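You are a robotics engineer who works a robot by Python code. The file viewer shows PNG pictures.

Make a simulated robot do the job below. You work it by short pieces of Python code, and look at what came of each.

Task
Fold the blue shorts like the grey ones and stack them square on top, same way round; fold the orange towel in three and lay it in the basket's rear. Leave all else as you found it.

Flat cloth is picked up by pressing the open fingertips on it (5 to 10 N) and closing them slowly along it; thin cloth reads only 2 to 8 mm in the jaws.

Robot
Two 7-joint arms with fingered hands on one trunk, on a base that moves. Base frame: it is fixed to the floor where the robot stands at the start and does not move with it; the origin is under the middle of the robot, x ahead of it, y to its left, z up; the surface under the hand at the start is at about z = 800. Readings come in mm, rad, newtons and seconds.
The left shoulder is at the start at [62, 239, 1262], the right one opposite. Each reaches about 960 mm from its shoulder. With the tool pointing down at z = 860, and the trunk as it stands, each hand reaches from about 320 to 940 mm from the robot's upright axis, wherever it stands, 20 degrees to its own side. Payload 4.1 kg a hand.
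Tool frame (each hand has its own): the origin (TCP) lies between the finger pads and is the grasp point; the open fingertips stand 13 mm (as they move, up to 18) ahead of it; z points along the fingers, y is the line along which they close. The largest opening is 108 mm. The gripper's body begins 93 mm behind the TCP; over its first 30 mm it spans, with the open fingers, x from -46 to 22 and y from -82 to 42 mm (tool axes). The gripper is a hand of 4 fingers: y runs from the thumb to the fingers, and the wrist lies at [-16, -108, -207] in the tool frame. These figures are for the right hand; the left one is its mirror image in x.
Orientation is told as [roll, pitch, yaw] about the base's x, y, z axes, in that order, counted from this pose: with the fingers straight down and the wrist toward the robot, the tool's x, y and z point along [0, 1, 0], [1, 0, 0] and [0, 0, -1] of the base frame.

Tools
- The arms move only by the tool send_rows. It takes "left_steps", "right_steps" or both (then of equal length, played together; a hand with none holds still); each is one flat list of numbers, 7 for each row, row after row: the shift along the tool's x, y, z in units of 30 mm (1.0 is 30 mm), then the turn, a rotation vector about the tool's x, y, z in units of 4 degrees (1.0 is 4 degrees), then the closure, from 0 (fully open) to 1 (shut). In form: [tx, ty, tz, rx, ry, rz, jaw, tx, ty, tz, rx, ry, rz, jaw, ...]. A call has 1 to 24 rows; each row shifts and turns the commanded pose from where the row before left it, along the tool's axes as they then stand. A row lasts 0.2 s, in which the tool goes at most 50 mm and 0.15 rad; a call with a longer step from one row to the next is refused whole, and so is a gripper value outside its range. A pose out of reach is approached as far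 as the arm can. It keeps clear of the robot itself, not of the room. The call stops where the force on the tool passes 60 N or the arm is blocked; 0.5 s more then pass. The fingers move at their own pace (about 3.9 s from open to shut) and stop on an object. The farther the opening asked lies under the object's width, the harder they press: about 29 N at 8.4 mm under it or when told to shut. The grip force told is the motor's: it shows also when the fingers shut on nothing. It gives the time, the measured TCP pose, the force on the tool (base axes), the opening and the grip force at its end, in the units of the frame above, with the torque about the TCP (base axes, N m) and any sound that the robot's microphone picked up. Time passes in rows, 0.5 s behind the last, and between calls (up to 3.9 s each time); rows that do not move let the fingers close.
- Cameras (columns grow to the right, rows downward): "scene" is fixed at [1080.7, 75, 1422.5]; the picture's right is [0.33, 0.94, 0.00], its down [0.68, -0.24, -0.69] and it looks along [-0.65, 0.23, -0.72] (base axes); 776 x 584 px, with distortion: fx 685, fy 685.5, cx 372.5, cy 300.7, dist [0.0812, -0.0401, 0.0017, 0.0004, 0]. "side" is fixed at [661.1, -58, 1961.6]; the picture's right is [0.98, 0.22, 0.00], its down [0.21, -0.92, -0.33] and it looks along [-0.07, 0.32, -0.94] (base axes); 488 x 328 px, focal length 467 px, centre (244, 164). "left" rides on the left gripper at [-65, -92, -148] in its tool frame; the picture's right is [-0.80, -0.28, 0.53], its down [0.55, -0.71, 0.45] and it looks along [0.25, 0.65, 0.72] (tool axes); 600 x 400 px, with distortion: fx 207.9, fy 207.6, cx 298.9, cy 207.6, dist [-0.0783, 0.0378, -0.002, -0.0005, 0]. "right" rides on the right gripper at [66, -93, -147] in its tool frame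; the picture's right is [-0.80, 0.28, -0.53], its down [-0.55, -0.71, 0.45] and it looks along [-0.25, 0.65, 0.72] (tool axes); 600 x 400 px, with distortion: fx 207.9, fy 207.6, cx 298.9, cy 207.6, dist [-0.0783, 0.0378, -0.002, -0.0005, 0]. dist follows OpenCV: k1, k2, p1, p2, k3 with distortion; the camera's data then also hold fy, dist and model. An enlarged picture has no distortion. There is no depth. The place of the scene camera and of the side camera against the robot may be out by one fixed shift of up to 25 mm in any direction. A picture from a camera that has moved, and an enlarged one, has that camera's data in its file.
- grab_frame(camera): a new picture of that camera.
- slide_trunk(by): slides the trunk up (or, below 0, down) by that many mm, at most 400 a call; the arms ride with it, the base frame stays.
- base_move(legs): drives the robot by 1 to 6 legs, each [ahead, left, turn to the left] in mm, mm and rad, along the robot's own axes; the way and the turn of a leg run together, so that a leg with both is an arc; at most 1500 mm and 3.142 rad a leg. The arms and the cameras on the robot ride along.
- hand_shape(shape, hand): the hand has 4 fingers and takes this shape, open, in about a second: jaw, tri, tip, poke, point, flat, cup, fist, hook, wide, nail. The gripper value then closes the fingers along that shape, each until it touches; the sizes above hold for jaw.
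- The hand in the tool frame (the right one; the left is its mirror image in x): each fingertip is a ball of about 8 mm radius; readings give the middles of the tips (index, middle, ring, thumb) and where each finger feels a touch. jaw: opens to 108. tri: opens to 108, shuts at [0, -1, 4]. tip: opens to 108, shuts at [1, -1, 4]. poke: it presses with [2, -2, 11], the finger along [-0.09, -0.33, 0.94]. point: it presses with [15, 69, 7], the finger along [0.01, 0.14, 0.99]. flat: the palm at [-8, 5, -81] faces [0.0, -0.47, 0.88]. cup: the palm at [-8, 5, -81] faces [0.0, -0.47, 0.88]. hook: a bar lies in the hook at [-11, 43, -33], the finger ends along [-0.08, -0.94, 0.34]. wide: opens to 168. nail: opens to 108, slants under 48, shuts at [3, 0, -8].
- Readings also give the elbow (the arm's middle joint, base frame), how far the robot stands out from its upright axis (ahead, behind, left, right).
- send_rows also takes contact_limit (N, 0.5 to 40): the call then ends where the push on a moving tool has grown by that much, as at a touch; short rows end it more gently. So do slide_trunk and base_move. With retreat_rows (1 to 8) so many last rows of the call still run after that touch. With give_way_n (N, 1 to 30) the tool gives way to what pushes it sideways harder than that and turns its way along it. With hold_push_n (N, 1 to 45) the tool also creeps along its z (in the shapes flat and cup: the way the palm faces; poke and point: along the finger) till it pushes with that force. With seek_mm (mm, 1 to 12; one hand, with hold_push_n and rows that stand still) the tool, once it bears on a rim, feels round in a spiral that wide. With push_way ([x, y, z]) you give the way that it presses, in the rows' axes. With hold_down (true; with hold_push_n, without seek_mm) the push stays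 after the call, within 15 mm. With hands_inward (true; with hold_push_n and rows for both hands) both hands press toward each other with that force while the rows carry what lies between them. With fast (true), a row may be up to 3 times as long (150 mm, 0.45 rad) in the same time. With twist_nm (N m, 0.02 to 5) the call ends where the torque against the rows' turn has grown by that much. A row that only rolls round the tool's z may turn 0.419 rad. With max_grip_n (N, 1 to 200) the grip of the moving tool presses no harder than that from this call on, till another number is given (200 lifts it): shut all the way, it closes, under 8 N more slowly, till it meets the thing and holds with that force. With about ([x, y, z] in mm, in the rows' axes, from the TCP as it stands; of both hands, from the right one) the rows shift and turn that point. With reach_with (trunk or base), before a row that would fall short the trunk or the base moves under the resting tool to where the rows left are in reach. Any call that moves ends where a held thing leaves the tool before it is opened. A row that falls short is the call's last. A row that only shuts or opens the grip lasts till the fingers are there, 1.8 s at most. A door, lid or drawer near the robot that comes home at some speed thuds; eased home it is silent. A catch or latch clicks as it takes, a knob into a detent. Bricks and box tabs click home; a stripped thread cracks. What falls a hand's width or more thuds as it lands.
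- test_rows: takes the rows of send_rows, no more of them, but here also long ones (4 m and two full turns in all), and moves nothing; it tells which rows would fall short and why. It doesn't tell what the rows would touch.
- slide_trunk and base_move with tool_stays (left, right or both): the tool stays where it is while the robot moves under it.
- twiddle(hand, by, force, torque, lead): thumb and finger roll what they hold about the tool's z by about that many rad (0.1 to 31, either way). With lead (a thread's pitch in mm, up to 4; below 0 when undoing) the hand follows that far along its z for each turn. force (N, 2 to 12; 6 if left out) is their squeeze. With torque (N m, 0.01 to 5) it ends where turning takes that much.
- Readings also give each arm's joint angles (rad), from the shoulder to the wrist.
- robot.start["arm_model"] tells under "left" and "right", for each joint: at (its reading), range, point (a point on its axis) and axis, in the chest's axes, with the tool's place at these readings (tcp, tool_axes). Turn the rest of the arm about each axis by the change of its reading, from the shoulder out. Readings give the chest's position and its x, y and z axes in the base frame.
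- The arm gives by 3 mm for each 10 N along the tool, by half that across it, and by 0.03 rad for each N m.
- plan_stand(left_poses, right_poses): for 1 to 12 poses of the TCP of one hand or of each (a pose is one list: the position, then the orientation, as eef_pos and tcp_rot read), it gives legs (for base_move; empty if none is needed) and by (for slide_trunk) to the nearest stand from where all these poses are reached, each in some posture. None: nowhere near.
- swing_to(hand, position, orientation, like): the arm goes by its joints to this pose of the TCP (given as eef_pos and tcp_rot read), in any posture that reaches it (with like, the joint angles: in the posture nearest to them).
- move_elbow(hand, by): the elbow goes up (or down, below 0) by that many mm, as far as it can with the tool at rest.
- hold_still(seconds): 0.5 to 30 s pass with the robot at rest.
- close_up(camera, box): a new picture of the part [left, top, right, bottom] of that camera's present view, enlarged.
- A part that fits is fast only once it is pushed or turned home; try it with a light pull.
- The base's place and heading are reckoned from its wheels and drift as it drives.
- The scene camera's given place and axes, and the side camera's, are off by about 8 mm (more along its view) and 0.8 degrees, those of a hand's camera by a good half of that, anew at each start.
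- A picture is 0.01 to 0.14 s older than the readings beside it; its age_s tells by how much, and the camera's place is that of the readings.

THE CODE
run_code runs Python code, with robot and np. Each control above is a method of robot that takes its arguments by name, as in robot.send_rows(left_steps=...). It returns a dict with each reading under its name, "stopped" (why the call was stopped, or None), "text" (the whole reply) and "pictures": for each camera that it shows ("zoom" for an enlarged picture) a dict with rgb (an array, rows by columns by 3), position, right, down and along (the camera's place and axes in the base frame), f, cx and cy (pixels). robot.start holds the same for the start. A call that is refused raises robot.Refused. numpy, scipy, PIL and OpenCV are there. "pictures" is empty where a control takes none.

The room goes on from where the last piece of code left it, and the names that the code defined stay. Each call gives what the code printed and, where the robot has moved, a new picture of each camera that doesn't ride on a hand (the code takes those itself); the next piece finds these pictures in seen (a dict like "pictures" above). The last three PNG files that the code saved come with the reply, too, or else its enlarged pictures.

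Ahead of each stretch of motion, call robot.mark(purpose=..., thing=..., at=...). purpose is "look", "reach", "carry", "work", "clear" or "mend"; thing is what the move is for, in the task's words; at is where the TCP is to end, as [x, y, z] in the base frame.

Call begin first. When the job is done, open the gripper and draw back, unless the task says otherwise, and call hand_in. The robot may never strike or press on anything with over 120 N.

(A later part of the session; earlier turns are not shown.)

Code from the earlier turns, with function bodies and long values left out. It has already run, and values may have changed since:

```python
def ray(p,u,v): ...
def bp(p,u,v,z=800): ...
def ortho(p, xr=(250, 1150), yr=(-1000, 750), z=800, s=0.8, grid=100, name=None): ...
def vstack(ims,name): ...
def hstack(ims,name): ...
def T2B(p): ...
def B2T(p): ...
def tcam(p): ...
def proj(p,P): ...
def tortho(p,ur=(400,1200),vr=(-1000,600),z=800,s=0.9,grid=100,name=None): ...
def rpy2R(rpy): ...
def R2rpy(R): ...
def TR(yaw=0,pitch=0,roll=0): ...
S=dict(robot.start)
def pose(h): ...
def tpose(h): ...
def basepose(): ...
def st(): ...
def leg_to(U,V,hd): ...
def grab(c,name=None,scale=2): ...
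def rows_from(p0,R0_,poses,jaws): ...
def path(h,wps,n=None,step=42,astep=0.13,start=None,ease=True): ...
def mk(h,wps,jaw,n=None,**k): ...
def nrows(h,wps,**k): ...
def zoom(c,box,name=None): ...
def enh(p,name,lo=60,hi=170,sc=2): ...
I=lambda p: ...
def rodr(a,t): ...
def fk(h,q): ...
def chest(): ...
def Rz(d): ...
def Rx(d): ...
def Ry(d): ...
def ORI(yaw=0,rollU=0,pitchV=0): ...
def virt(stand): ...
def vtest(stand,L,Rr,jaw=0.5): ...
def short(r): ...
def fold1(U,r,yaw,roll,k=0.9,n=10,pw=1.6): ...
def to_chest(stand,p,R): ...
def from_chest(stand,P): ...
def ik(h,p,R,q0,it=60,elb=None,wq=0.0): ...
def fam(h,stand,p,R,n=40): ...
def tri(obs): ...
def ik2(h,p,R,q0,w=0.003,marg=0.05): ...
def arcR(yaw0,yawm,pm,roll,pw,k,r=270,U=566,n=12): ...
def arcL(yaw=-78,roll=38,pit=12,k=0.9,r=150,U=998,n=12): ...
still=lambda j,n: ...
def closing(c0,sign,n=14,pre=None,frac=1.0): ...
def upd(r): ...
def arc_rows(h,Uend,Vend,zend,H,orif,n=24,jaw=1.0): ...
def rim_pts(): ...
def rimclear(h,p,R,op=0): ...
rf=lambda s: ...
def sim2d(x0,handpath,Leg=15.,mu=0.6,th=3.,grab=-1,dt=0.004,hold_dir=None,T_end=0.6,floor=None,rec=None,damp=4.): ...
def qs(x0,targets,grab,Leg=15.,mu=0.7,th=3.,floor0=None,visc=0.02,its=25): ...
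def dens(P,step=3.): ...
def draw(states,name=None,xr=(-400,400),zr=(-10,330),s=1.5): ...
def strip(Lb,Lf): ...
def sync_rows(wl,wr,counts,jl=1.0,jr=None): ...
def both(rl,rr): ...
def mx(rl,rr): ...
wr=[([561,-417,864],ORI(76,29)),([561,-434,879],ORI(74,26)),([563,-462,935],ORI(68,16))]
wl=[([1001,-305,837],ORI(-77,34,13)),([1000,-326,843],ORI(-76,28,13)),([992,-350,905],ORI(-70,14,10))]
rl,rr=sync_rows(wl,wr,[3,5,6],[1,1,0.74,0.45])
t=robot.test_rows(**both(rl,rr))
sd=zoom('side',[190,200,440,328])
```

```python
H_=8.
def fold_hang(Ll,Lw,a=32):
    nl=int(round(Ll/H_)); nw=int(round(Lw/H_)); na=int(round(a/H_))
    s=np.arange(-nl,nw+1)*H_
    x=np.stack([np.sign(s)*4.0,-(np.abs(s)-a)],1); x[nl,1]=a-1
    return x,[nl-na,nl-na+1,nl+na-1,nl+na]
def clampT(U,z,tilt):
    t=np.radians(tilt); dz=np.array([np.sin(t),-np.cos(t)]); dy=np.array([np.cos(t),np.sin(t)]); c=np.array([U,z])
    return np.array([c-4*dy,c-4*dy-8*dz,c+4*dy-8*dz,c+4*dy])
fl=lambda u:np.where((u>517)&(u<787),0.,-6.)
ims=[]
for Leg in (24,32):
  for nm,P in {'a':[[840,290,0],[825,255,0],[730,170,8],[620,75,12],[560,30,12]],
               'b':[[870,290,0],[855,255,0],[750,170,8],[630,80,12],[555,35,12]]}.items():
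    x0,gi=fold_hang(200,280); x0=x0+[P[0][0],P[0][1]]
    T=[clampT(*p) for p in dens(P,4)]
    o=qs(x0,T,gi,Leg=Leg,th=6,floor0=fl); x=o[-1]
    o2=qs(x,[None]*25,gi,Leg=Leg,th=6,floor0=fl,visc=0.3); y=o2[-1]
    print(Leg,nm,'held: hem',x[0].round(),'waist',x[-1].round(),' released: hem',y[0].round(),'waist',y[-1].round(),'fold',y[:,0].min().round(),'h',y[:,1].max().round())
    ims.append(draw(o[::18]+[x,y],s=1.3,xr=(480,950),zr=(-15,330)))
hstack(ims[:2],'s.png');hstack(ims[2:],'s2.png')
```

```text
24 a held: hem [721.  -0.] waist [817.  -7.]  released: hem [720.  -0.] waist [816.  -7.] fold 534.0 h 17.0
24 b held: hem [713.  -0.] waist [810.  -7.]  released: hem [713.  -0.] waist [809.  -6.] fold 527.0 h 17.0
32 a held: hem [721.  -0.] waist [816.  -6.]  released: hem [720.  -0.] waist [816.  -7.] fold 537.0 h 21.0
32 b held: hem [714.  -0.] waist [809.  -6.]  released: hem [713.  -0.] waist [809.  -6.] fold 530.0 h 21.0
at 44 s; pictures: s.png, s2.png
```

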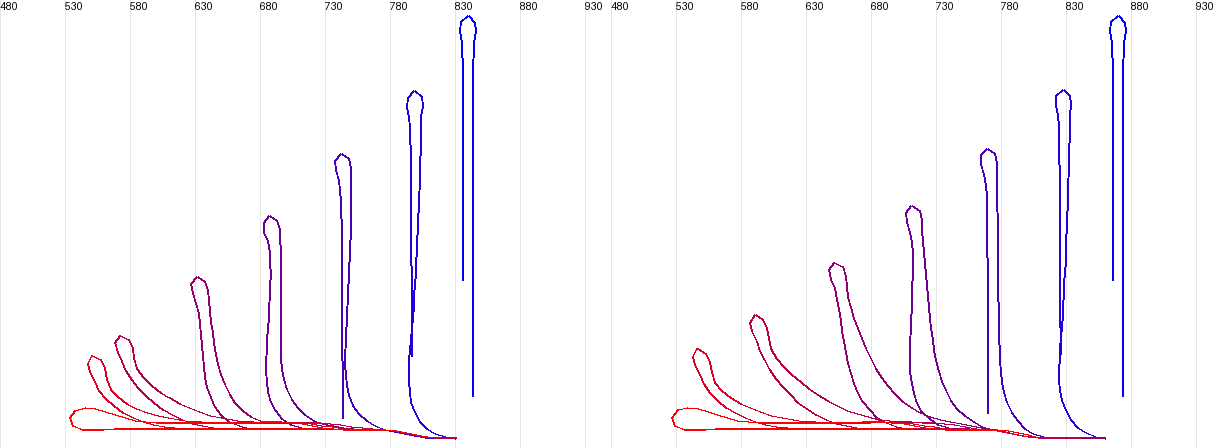

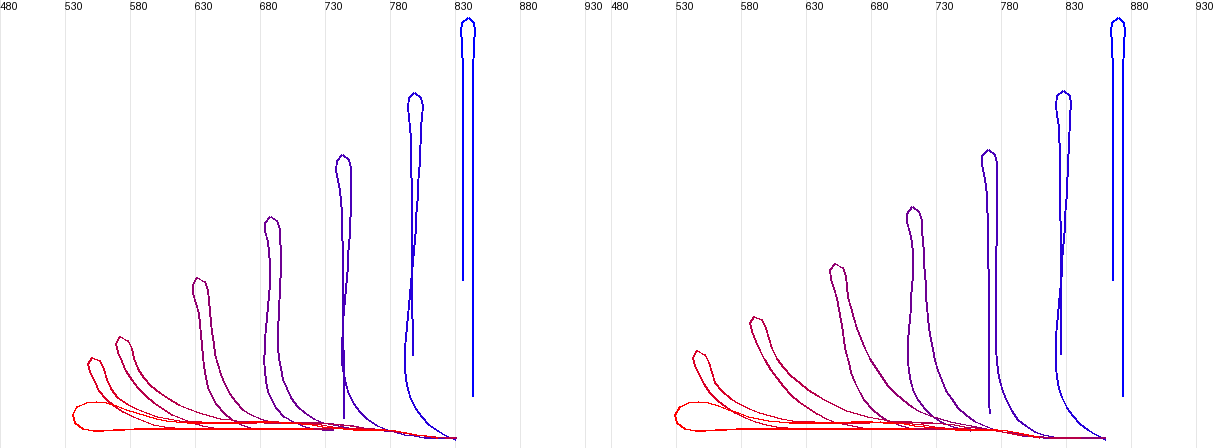

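```python
b,hd=basepose(); stand=(b[0],b[1],hd,S['chest position'][2])
def seq(V,sh,first):
    W=first+[([747,V,880],ORI(0)),([747,V,818],ORI(0)),([747,V,1000],ORI(0)),([780,V,1150],ORI(0))]
    for U,z,t in [(850,1105,0),(745,985,8),(630,895,12),(555,850,12),(545,950,5)]:
        W.append(([U-sh[0],V-403-sh[1],z],ORI(0,0,t)))
    return W
for sh in [(-100,-403),(-60,-403),(-100,-450)]:
    print(sh,short(vtest(stand,seq(-195,sh,[([860,-250,930],ORI(-30))]),seq(-420,sh,[([660,-440,935],ORI(30))]))))
```

```text
(-100, -403) left hand would fall short: row 10 (row 10: joint 4, 6 at its end (1 is at the shoulder); short by 33.0 mm and 0.035 rad; another posture of the arm reaches the last pose; )
(-60, -403) left hand would fall short: row 9, 10 (row 9: joint 6, 7 at its end (1 is at the shoulder); short by 28.0 mm and 0.0 rad; another posture of the arm reaches the last pose; )
(-100, -450) left hand would fall short: row 10 (row 10: joint 4, 6, 7 at its end (1 is at the shoulder); short by 75.0 mm and 0.087 rad; another posture of the arm reaches the last pose; )
at 44 s; pictures: scene, side
```

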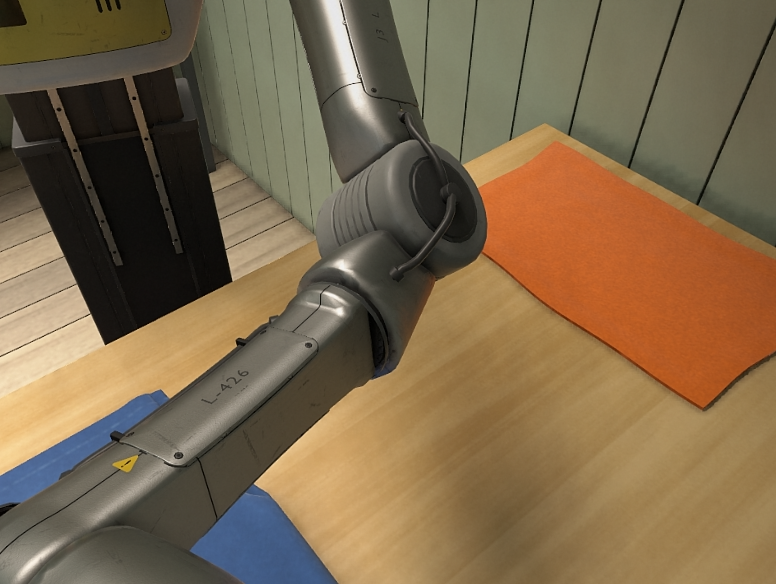

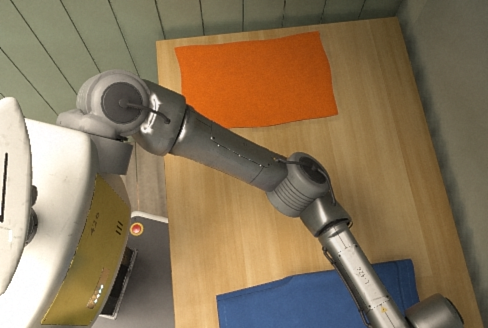

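```python
wl=[([865,-265,920],ORI(-32,5,4)),([755,-208,875],ORI(0))]
wr=[([665,-432,925],ORI(35,7)),([755,-402,875],ORI(6))]
rl,rr=sync_rows(wl,wr,[6,7],[0.5,0.36,0.26]); t=robot.test_rows(**both(rl,rr)); print(mx(rl,rr),short(t))
if 'every row' in t['text']:
    robot.mark(purpose='reach',thing='blue shorts, at the cross fold',at=T2B([755,-402,818]).tolist())
    r=upd(robot.send_rows(**both(rl,rr))); st()
    P9={c:grab(c) for c in ['left','right']}
    hstack([I(P9['left']),I(P9['right'])],'h.png')
    hstack([tortho(P9['left'],ur=(500,1100),vr=(-600,-100),z=806,s=1.4,grid=50),tortho(P9['right'],ur=(500,1100),vr=(-600,-100),z=806,s=1.4,grid=50)],'o.png')
```

```text
[(29, np.float64(6.4)), (19, np.float64(5.6))] every row is in reach
t 47.8 stopped None base (array([266.6, -95.9]), np.float64(-20.29)) chest z 1261.1 out [650.0, 290.0, 340.0, 520.0]
left [ 756.4 -206.4  874.5] [ 0.1 -0.3 -0.3] F [-0.9  0.1 -0.2] open 82.0 grip 0.0 elbow [556.  82. 903.] q [0.311, 0.148, -0.857, 2.059, -0.318, -1.929, 1.154]
right [ 755.4 -400.8  874.4] [ 0.2 -0.1  6.3] F [-0.6 -0.1 -0.4] open 82.0 grip 0.0 elbow [ 503. -647. 1290.] q [1.438, 0.922, -1.784, 1.908, -2.431, 0.714, -1.824]
at 48 s; pictures: scene, side, h.png, o.png
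```

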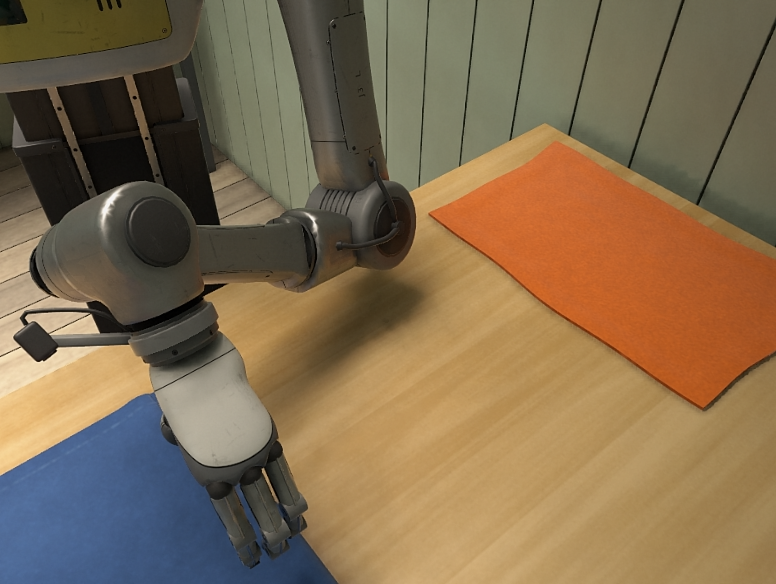

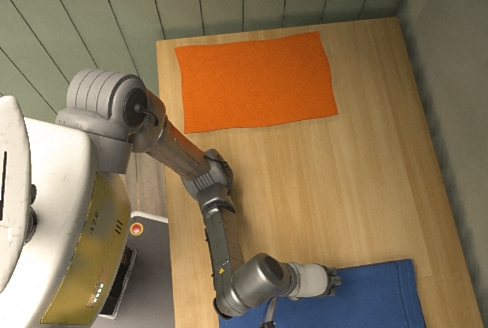

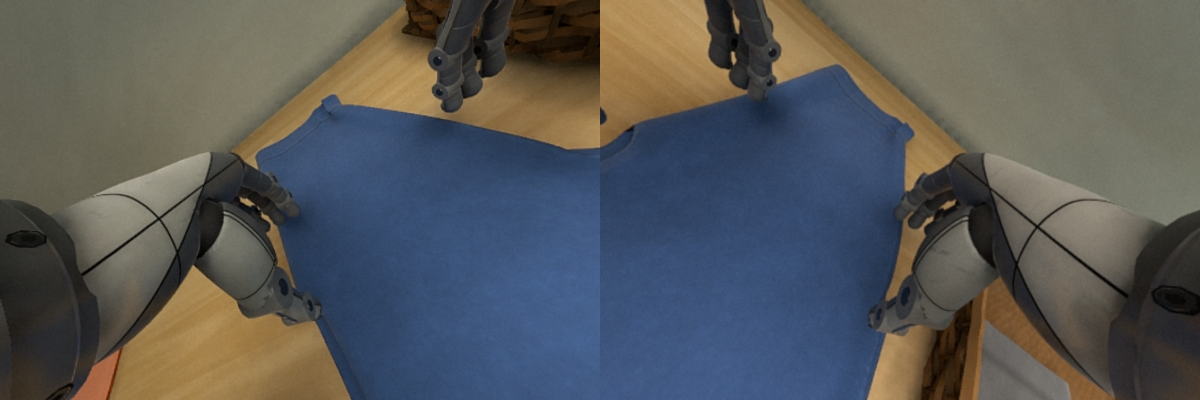

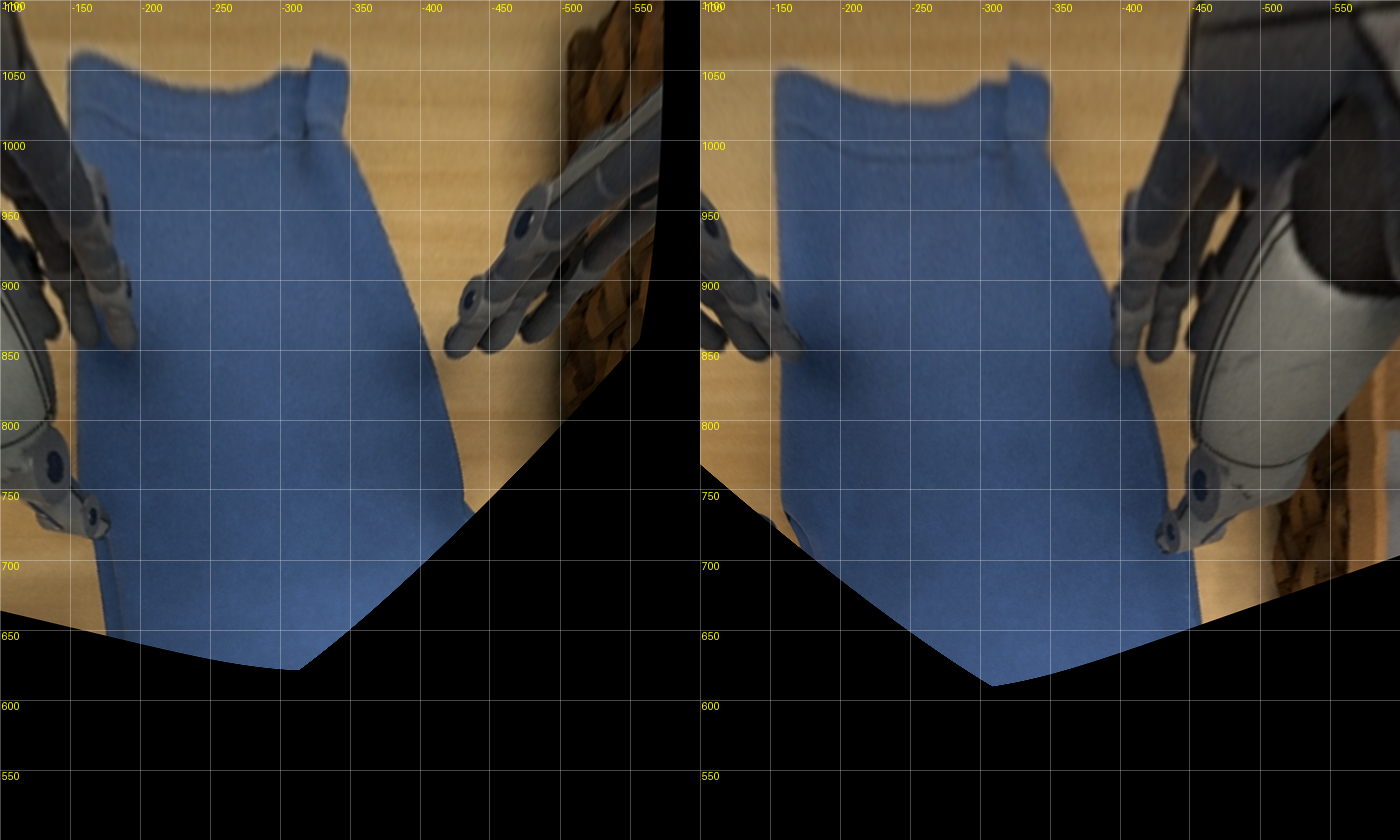

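```python
robot.mark(purpose='reach',thing='blue shorts, at the cross fold',at=T2B([757,-396,818]).tolist())
r=upd(robot.move_elbow(hand='left',by=170)); st()
rl,rr=sync_rows([([757,-204,826],ORI(0,0,-0.7))],[([757,-396,826],ORI(6,0,-0.7))],[3],0.26)
t=robot.test_rows(**both(rl,rr)); print(short(t))
if 'every row' in t['text']:
    r=upd(robot.send_rows(**both(rl,rr))); st()
    r=upd(robot.send_rows(left_steps=[0,0,.13,0,0,0,.26]+still(.26,6),right_steps=[0,0,.13,0,0,0,.26]+still(.26,6),hold_push_n=9)); st(); print(S['left_touch'],S['right_touch'],S['left_fingertips'],S['right_fingertips'])
    Q={c:grab(c) for c in ['left','right']}
    hstack([I(Q['left']),I(Q['right'])],'h.png')
```

```text
t 49.4 stopped None base (array([266.6, -95.9]), np.float64(-20.29)) chest z 1260.6 out [650.0, 290.0, 450.0, 520.0]
left [ 756.7 -206.4  874.2] [-0.3 -0.2 -0.2] F [ 0.6  1.8 -1.6] open 82.0 grip 0.0 elbow [ 759.  133. 1074.] q [0.906, 0.599, -1.482, 2.217, 0.342, -1.887, 2.066]
right [ 755.5 -400.6  874.6] [ 0.2 -0.1  6.3] F [ 0.5 -0.3  0.3] open 82.0 grip 0.0 elbow [ 503. -647. 1290.] q [1.44, 0.923, -1.784, 1.909, -2.433, 0.716, -1.822]
every row is in reach
t 50.5 stopped None base (array([266.6, -95.9]), np.float64(-20.29)) chest z 1261.4 out [650.0, 290.0, 450.0, 500.0]
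left [ 756.9 -203.8  825.4] [ 0.1  1.1 -0.3] F [ 1.  -1.2 -0.7] open 79.6 grip 6.6 elbow [ 749.  138. 1060.] q [0.864, 0.59, -1.541, 2.117, 0.293, -1.782, 2.073]
right [ 756.6 -397.2  826. ] [-0.3  1.   5.8] F [ 0.1 -0.1  0.8] open 82.2 grip 0.1 elbow [ 515. -638. 1253.] q [1.354, 0.85, -1.784, 1.829, -2.505, 0.716, -1.799]
t 52.4 stopped None base (array([266.6, -95.9]), np.float64(-20.29)) chest z 1261.4 out [640.0, 290.0, 450.0, 500.0]
left [ 758.4 -204.2  815.5] [0.1 0.  0.1] F [2.5 0.4 8.9] open 62.8 grip 0.5 elbow [ 745.  136. 1054.] q [0.85, 0.578, -1.555, 2.086, 0.258, -1.772, 2.079]
right [ 758.1 -396.1  816. ] [-0.3  0.3  5.9] F [1.6 0.2 7.7] open 66.8 grip 0.2 elbow [ 515. -637. 1243.] q [1.328, 0.838, -1.775, 1.812, -2.541, 0.712, -1.787]
None None [[-9.0, 39.4, 4.5], [9.6, 39.5, 3.7], [27.1, 33.8, 0.5], [4.8, -39.9, 1.7]] [[8.2, 42.0, 4.1], [-10.4, 43.3, 2.5], [-27.7, 36.1, 0.1], [-3.3, -41.7, 2.5]]
at 52 s; pictures: scene, side, h.png
```

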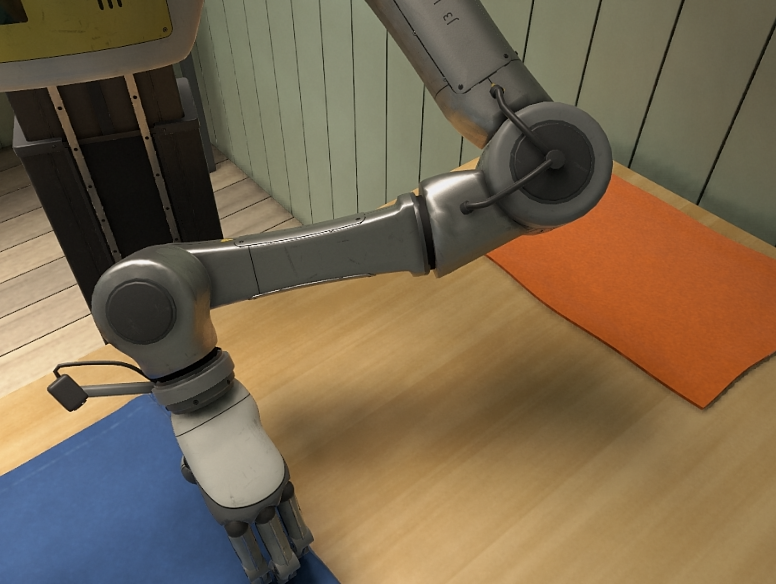

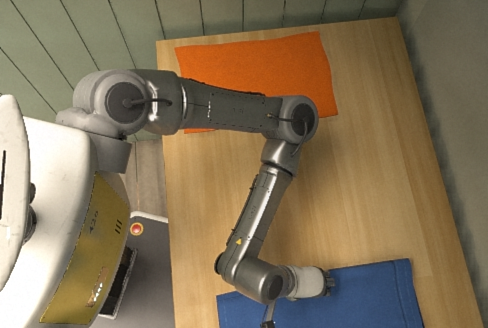

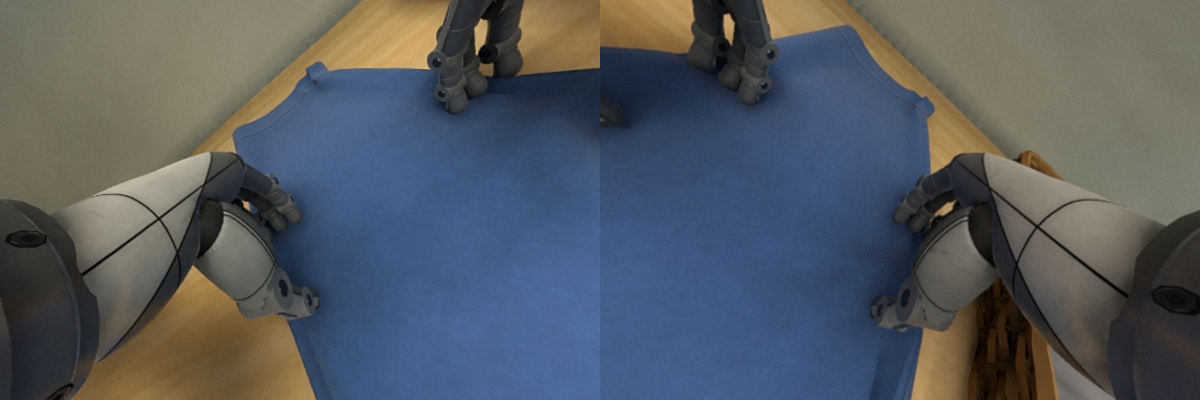

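```python
cs=np.linspace(0.42,1.0,16)[1:]
rows=[x for c in cs for x in [0,0,0,0,0,0,float(c)]]+still(1.0,3)
r=upd(robot.send_rows(left_steps=rows,right_steps=rows,hold_push_n=9,max_grip_n=20)); st(); print(S['left_touch'],S['right_touch'],S['left_fingertips'],S['right_fingertips'])
Q={c:grab(c) for c in ['left','right']}
hstack([I(Q['left']),I(Q['right'])],'h.png')
a=zoom('left',[400,20,600,170]); b=zoom('right',[0,20,200,170]); hstack([I(a),I(b)],'z1.png')
c=zoom('scene',[150,440,380,584],'z2.png')
```

```text
t 58.9 stopped None base (array([266.6, -95.9]), np.float64(-20.29)) chest z 1261.5 out [630.0, 290.0, 450.0, 500.0]
left [ 758.  -204.   815.4] [0.1 0.4 0.3] F [2.6 0.8 9.2] open 11.1 grip 20.5 elbow [ 744.  137. 1053.] q [0.846, 0.578, -1.548, 2.086, 0.264, -1.772, 2.075]
right [ 757.6 -395.4  816.8] [-0.2  0.7  5.8] F [ 1.3  0.4 10.4] open 8.5 grip 19.5 elbow [ 516. -636. 1244.] q [1.333, 0.838, -1.778, 1.81, -2.527, 0.712, -1.794]
None None [[-8.3, 11.0, 3.7], [9.2, 14.3, 3.8], [27.1, 10.4, 1.1], [-2.1, -5.1, 0.7]] [[8.0, 11.5, 3.6], [-9.5, 13.4, 3.6], [-28.6, 8.4, 0.9], [2.4, -6.2, 0.6]]
at 59 s; pictures: scene, side, h.png, z1.png, z2.png
```

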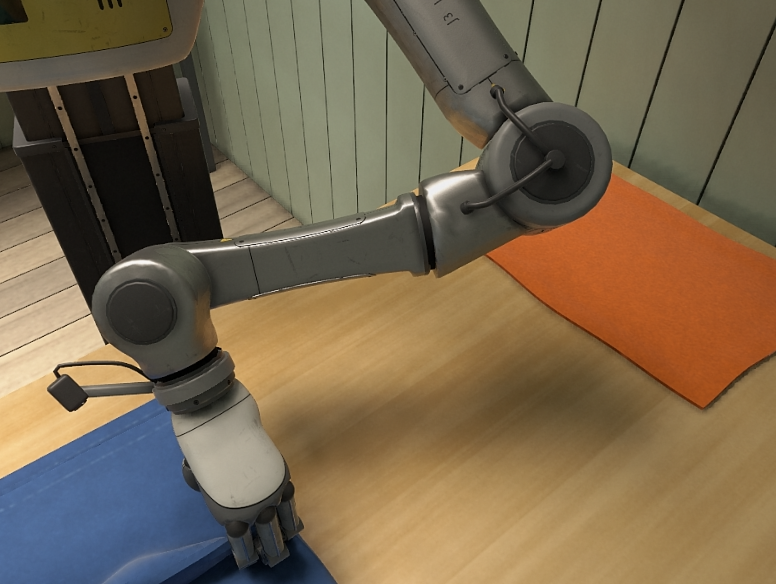

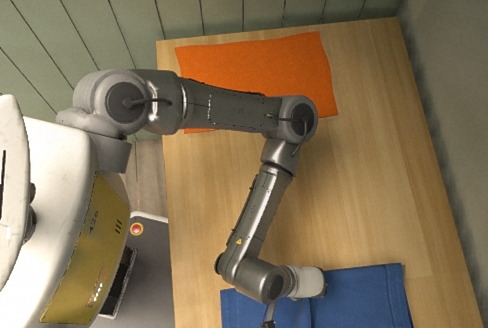

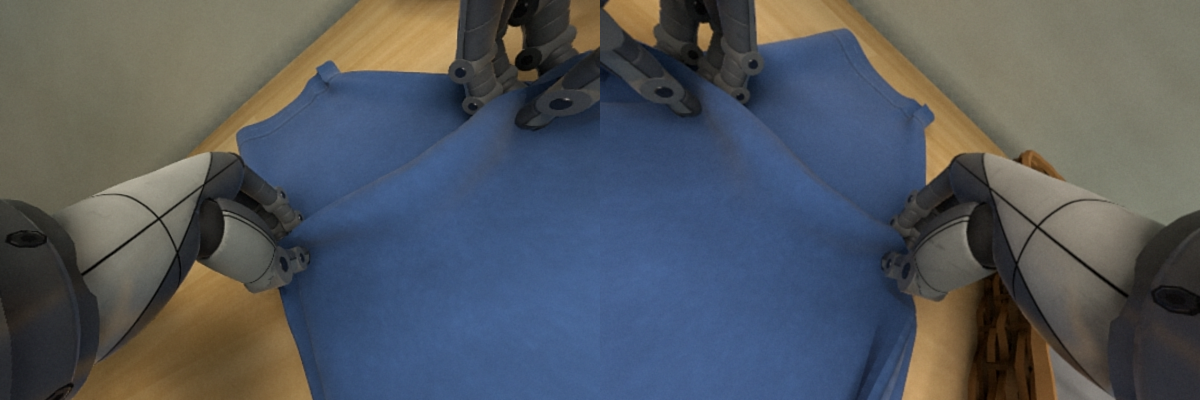

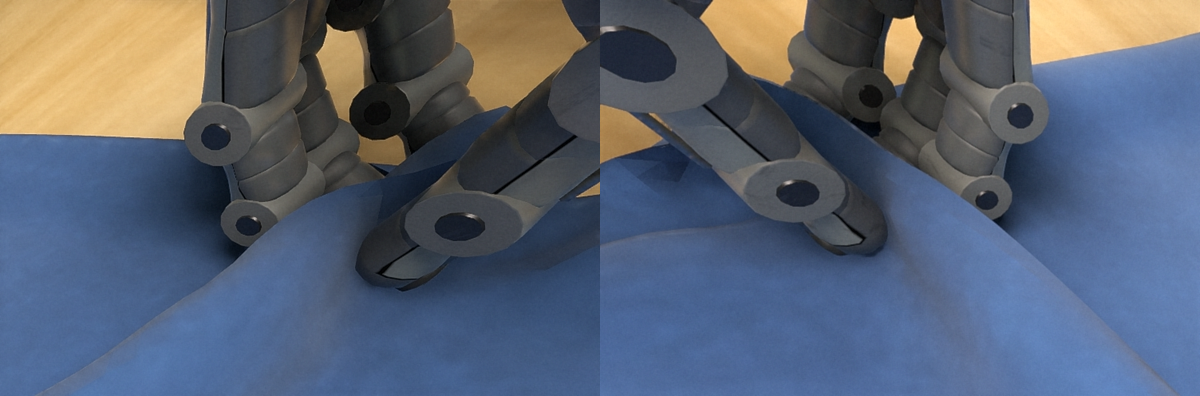

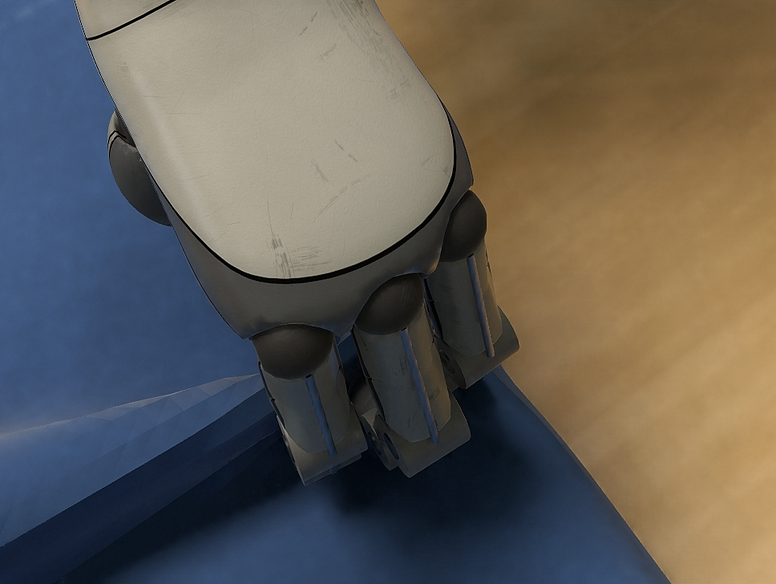

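```python
e=zoom('scene',[0,380,230,560],'z1.png')
rl,rr=sync_rows([([762,-204,900],ORI(0))],[([762,-396,900],ORI(6))],[6],1.0)
robot.mark(purpose='carry',thing='blue shorts onto the grey shorts',at=T2B([900,-396,1150]).tolist())
r=upd(robot.send_rows(**both(rl,rr))); st()
Q={c:grab(c) for c in ['left','right']}
hstack([I(Q['left']),I(Q['right'])],'h.png')
c=zoom('scene',[0,380,380,584],'z2.png')
```

```text
t 61.6 stopped None base (array([266.6, -95.9]), np.float64(-20.29)) chest z 1260.7 out [630.0, 290.0, 450.0, 520.0]
left [ 761.2 -204.2  894.8] [-0.1  0.5 -0.3] F [-0.5 -0.8 -1.8] open 9.1 grip 20.1 elbow [ 764.  135. 1082.] q [0.92, 0.613, -1.431, 2.25, 0.391, -1.913, 2.04]
right [ 760.9 -398.3  896.2] [-0.1  0.2  6.3] F [-0.2  0.3 -0.5] open 5.2 grip 19.8 elbow [ 504. -646. 1306.] q [1.485, 0.932, -1.78, 1.915, -2.363, 0.724, -1.861]
at 62 s; pictures: scene, side, z1.png, h.png, z2.png
```

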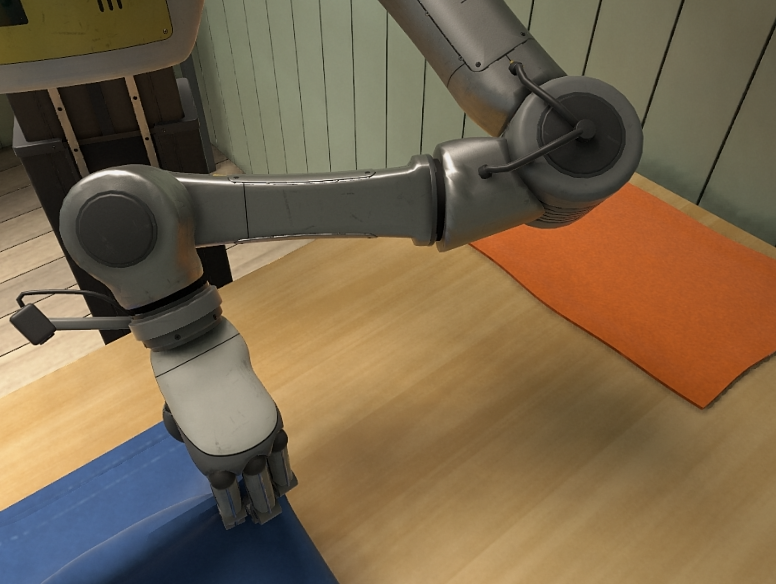

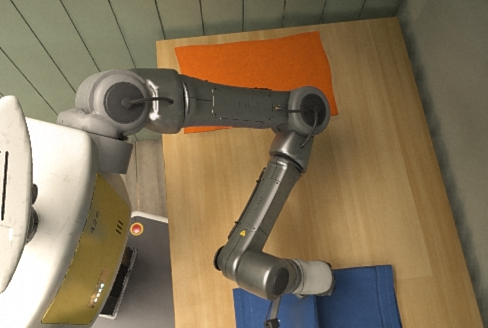

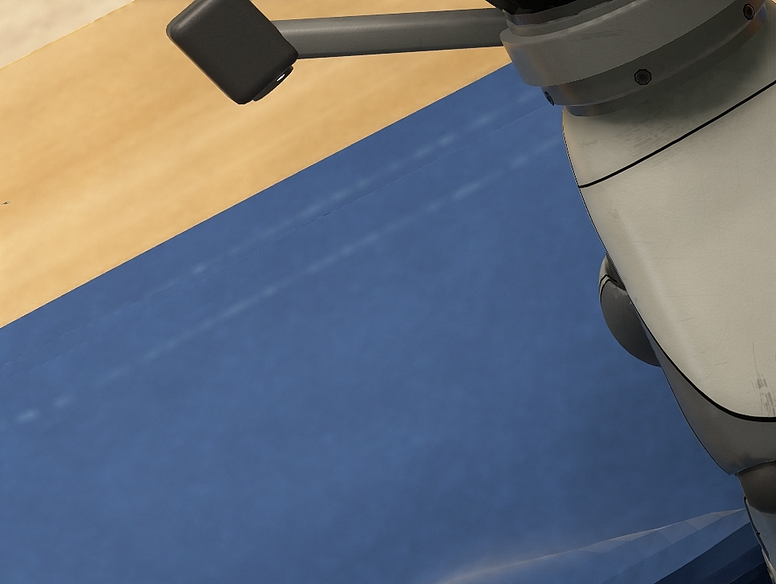

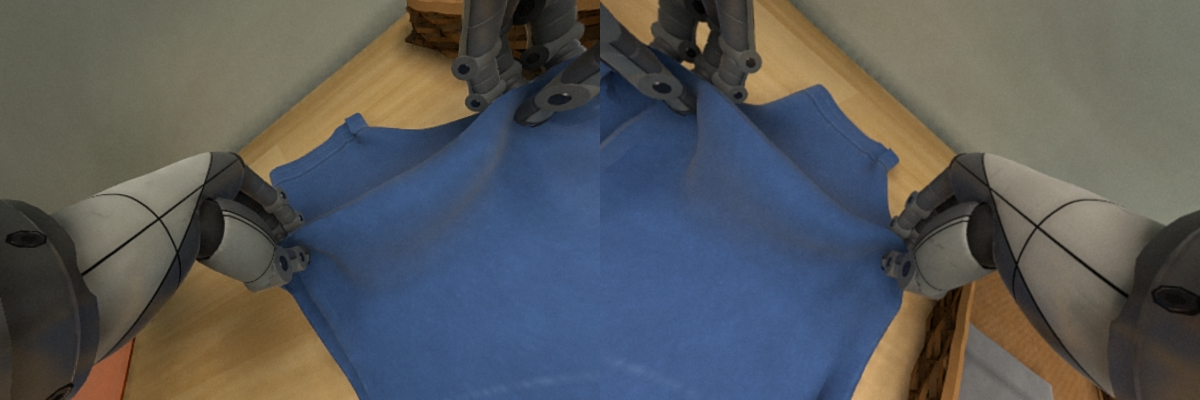

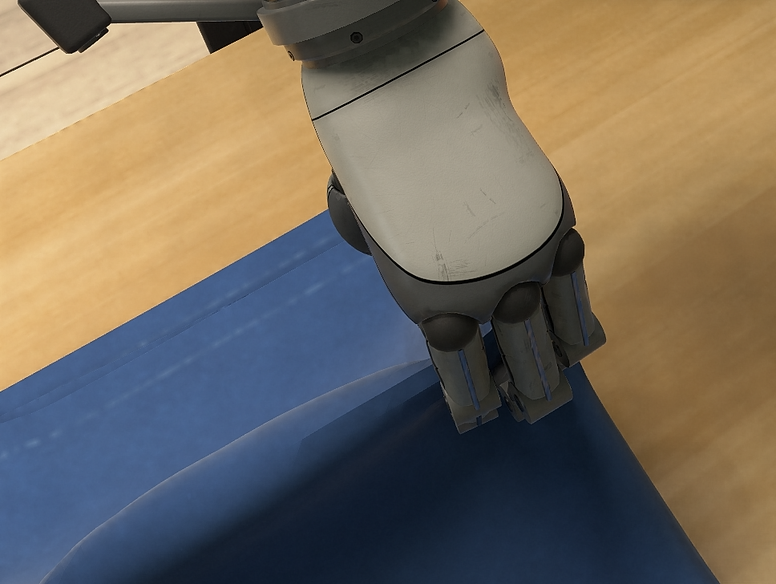

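```python
wl=[([800,-204,1040],ORI(0)),([860,-204,1125],ORI(0)),([940,-204,1150],ORI(0))]
wr=[([800,-397,1040],ORI(5)),([860,-397,1125],ORI(4)),([940,-397,1150],ORI(4))]
rl,rr=sync_rows(wl,wr,[6,4,5],1.0); t=robot.test_rows(**both(rl,rr)); print(mx(rl,rr),short(t))
if 'every row' in t['text']:
    r=upd(robot.send_rows(**both(rl,rr))); st()
    Q={c:grab(c) for c in ['left','right']}
    hstack([I(Q['left']),I(Q['right'])],'h.png')
```

```text
[(29, np.float64(0.1)), (29, np.float64(0.3))] every row is in reach
t 65.8 stopped None base (array([266.6, -95.9]), np.float64(-20.29)) chest z 1261.2 out [800.0, 290.0, 490.0, 450.0]
left [ 939.6 -205.  1150.1] [ 0.3 -0.2 -0.2] F [ 0.5  0.7 -1.8] open 8.8 grip 20.5 elbow [ 806.  156. 1347.] q [1.567, 0.923, -1.342, 2.019, 1.075, -1.616, 1.775]
right [ 940.6 -397.1 1149.7] [ 0.  -0.1  3.9] F [-1.4 -0.  -0.9] open 5.2 grip 20.3 elbow [ 543. -582. 1410.] q [1.808, 0.815, -1.665, 1.302, -1.454, 0.836, -2.662]
at 66 s; pictures: scene, side, h.png
```

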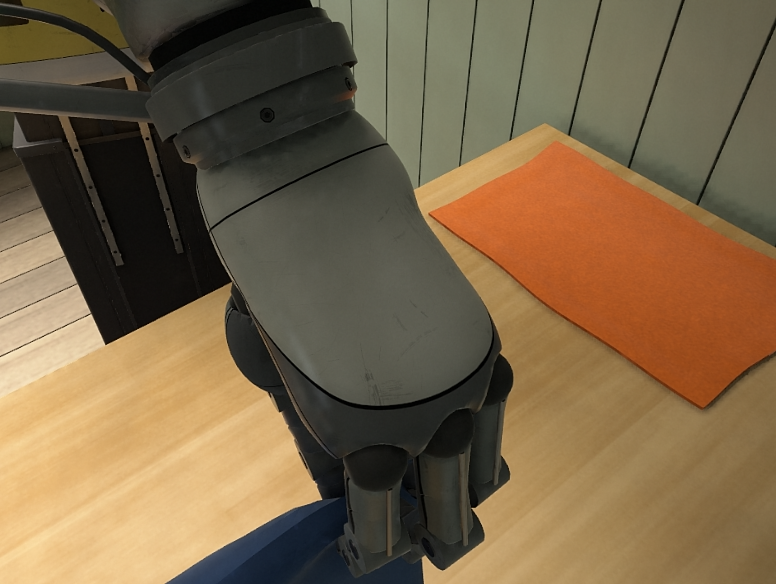

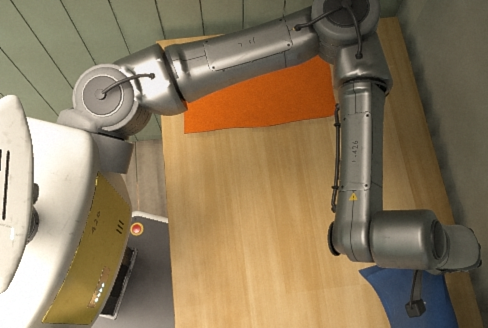

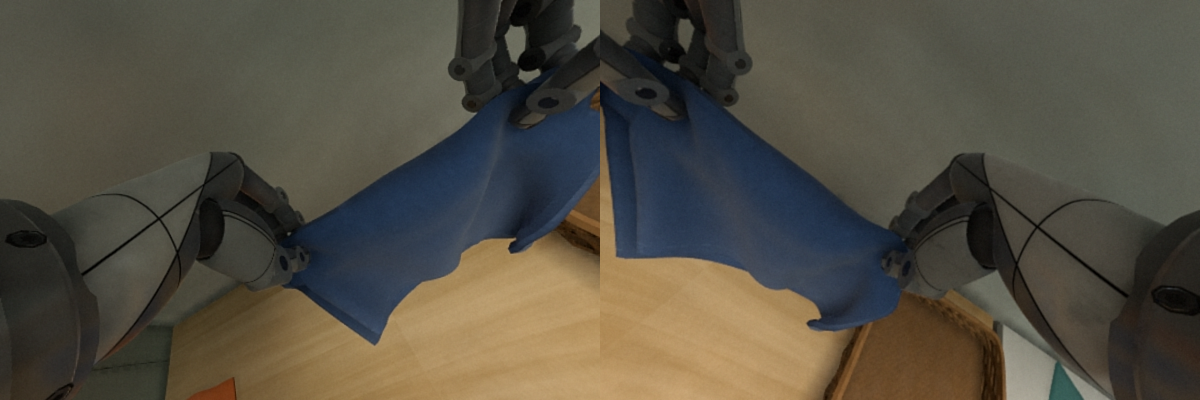

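```python
a=zoom('left',[290,180,600,390],'z1.png'); b=zoom('right',[0,170,310,380],'z2.png'); sd=zoom('side',[340,240,488,328],'z3.png')
print(tri([(Q['left'],377,344),(Q['right'],17,257)]))
print(tri([(Q['left'],377,344),(Q['right'],17,257),(seen['side'],358,271)]))
print(tri([(Q['left'],510,251),(Q['right'],208,323)]))
print(tri([(Q['left'],458,265),(Q['right'],166,288)]))
```

```text
(array([ 857.7, -185.4,  964. ]), [5.1, 5.1])
(array([ 857.1, -185.4,  962.8]), [5.7, 4.5, 1.4])
(array([ 889.3, -394.3,  937.6]), [7.7, 7.7])
(array([ 889.1, -321.1, 1014.3]), [6.4, 6.4])
at 68 s; pictures: z1.png, z2.png, z3.png
```

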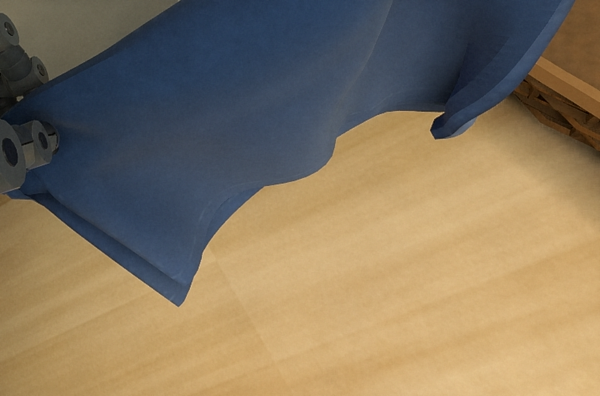

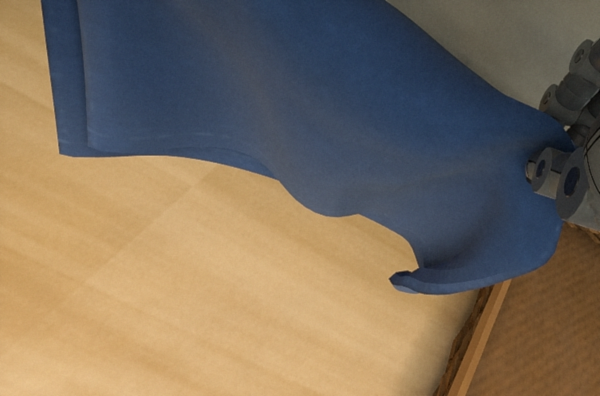

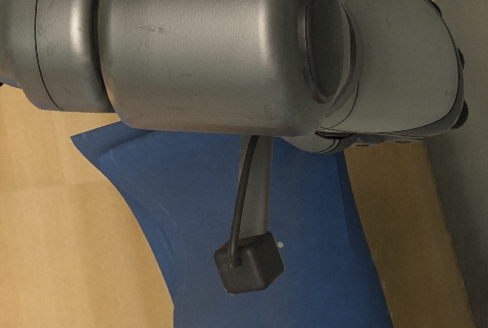

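```python
def seq2(V,sh,yaw):
    W=[]
    for U,z,t in [(950,1100,5),(945,1060,12),(900,1005,20),(820,935,22),(740,890,22),(630,868,16),(546,852,10),(540,900,5),(560,960,0)]:
        W.append(([U-sh[0],V-404-sh[1],z],ORI(yaw,0,t)))
    return W
for sh in [(-90,-404),(-110,-404),(-70,-404),(-100,-430),(-100,-370)]:
    print(sh,short(vtest(stand,seq2(-205,sh,0),seq2(-397,sh,4))))
```

```text
(-90, -404) left hand would fall short: row 9 (row 9: joint 4, 6 at its end (1 is at the shoulder); short by 33.0 mm and 0.052 rad; another posture of the arm reaches the last pose; )
(-110, -404) left hand would fall short: row 9 (row 9: joint 4, 6 at its end (1 is at the shoulder); short by 11.0 mm and 0.017 rad; the last pose is in reach with the trunk moved by -50.0 mm; )
(-70, -404) left hand would fall short: row 9 (row 9: joint 4, 6 at its end (1 is at the shoulder); short by 49.0 mm and 0.052 rad; another posture of the arm reaches the last pose; )
(-100, -430) left hand would fall short: row 9 (row 9: the arm would meet the robot's body; short by 32.0 mm and 0.052 rad; another posture of the arm reaches the last pose; )
(-100, -370) every row is in reach
at 68 s; pictures: scene, side
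```

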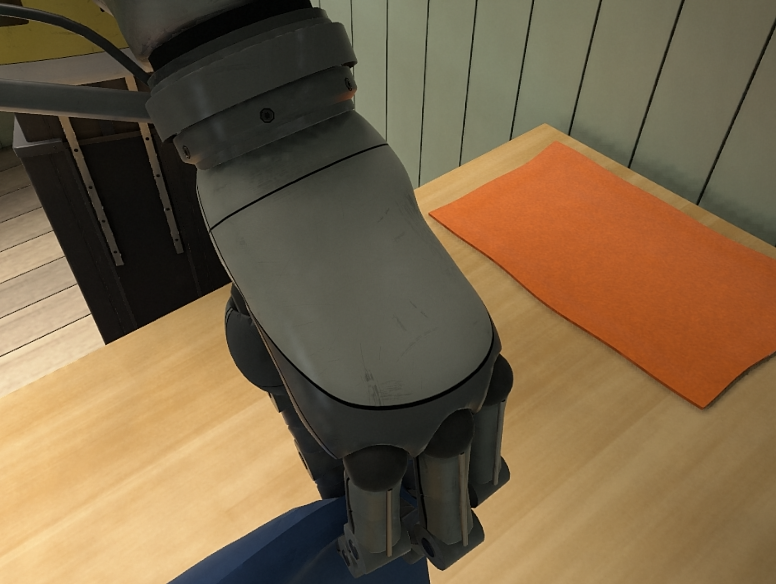

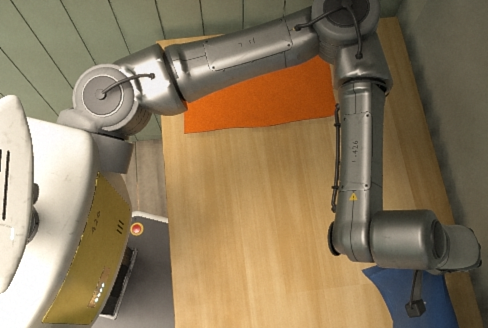

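```python
b,hd=basepose()
lg=leg_to(b[0]-105,b[1]-378,hd); print(lg)
robot.mark(purpose='carry',thing='blue shorts onto the grey shorts',at=T2B([546,-801,852]).tolist())
r=upd(robot.base_move(legs=[lg])); st()
Q={c:grab(c) for c in ['left','right']}
hstack([I(Q['left']),I(Q['right'])],'h.png')
hstack([tortho(Q['left'],ur=(550,1150),vr=(-980,-450),z=816,s=1.3,grid=50),tortho(Q['right'],ur=(550,1150),vr=(-980,-450),z=816,s=1.3,grid=50)],'o.png')
```

```text
[32.594543460321, -390.94641638249146, -2.4088846738230113e-05]
t 70.7 stopped None base (array([ 159.8, -468.1]), np.float64(-20.23)) chest z 1261.2 out [800.0, 290.0, 490.0, 450.0]
left [ 836.5 -579.7 1150. ] [ 0.3 -0.2 -0. ] F [ 0.5 -0.2 -2.1] open 8.8 grip 20.0 elbow [ 702. -220. 1347.] q [1.567, 0.923, -1.342, 2.019, 1.077, -1.616, 1.775]
right [ 838.2 -771.7 1149.6] [ 0.  -0.1  4.1] F [ 0.1  0.3 -0.3] open 5.2 grip 20.2 elbow [ 440. -958. 1410.] q [1.808, 0.815, -1.665, 1.302, -1.454, 0.836, -2.662]
at 71 s; pictures: scene, side, h.png, o.png
```

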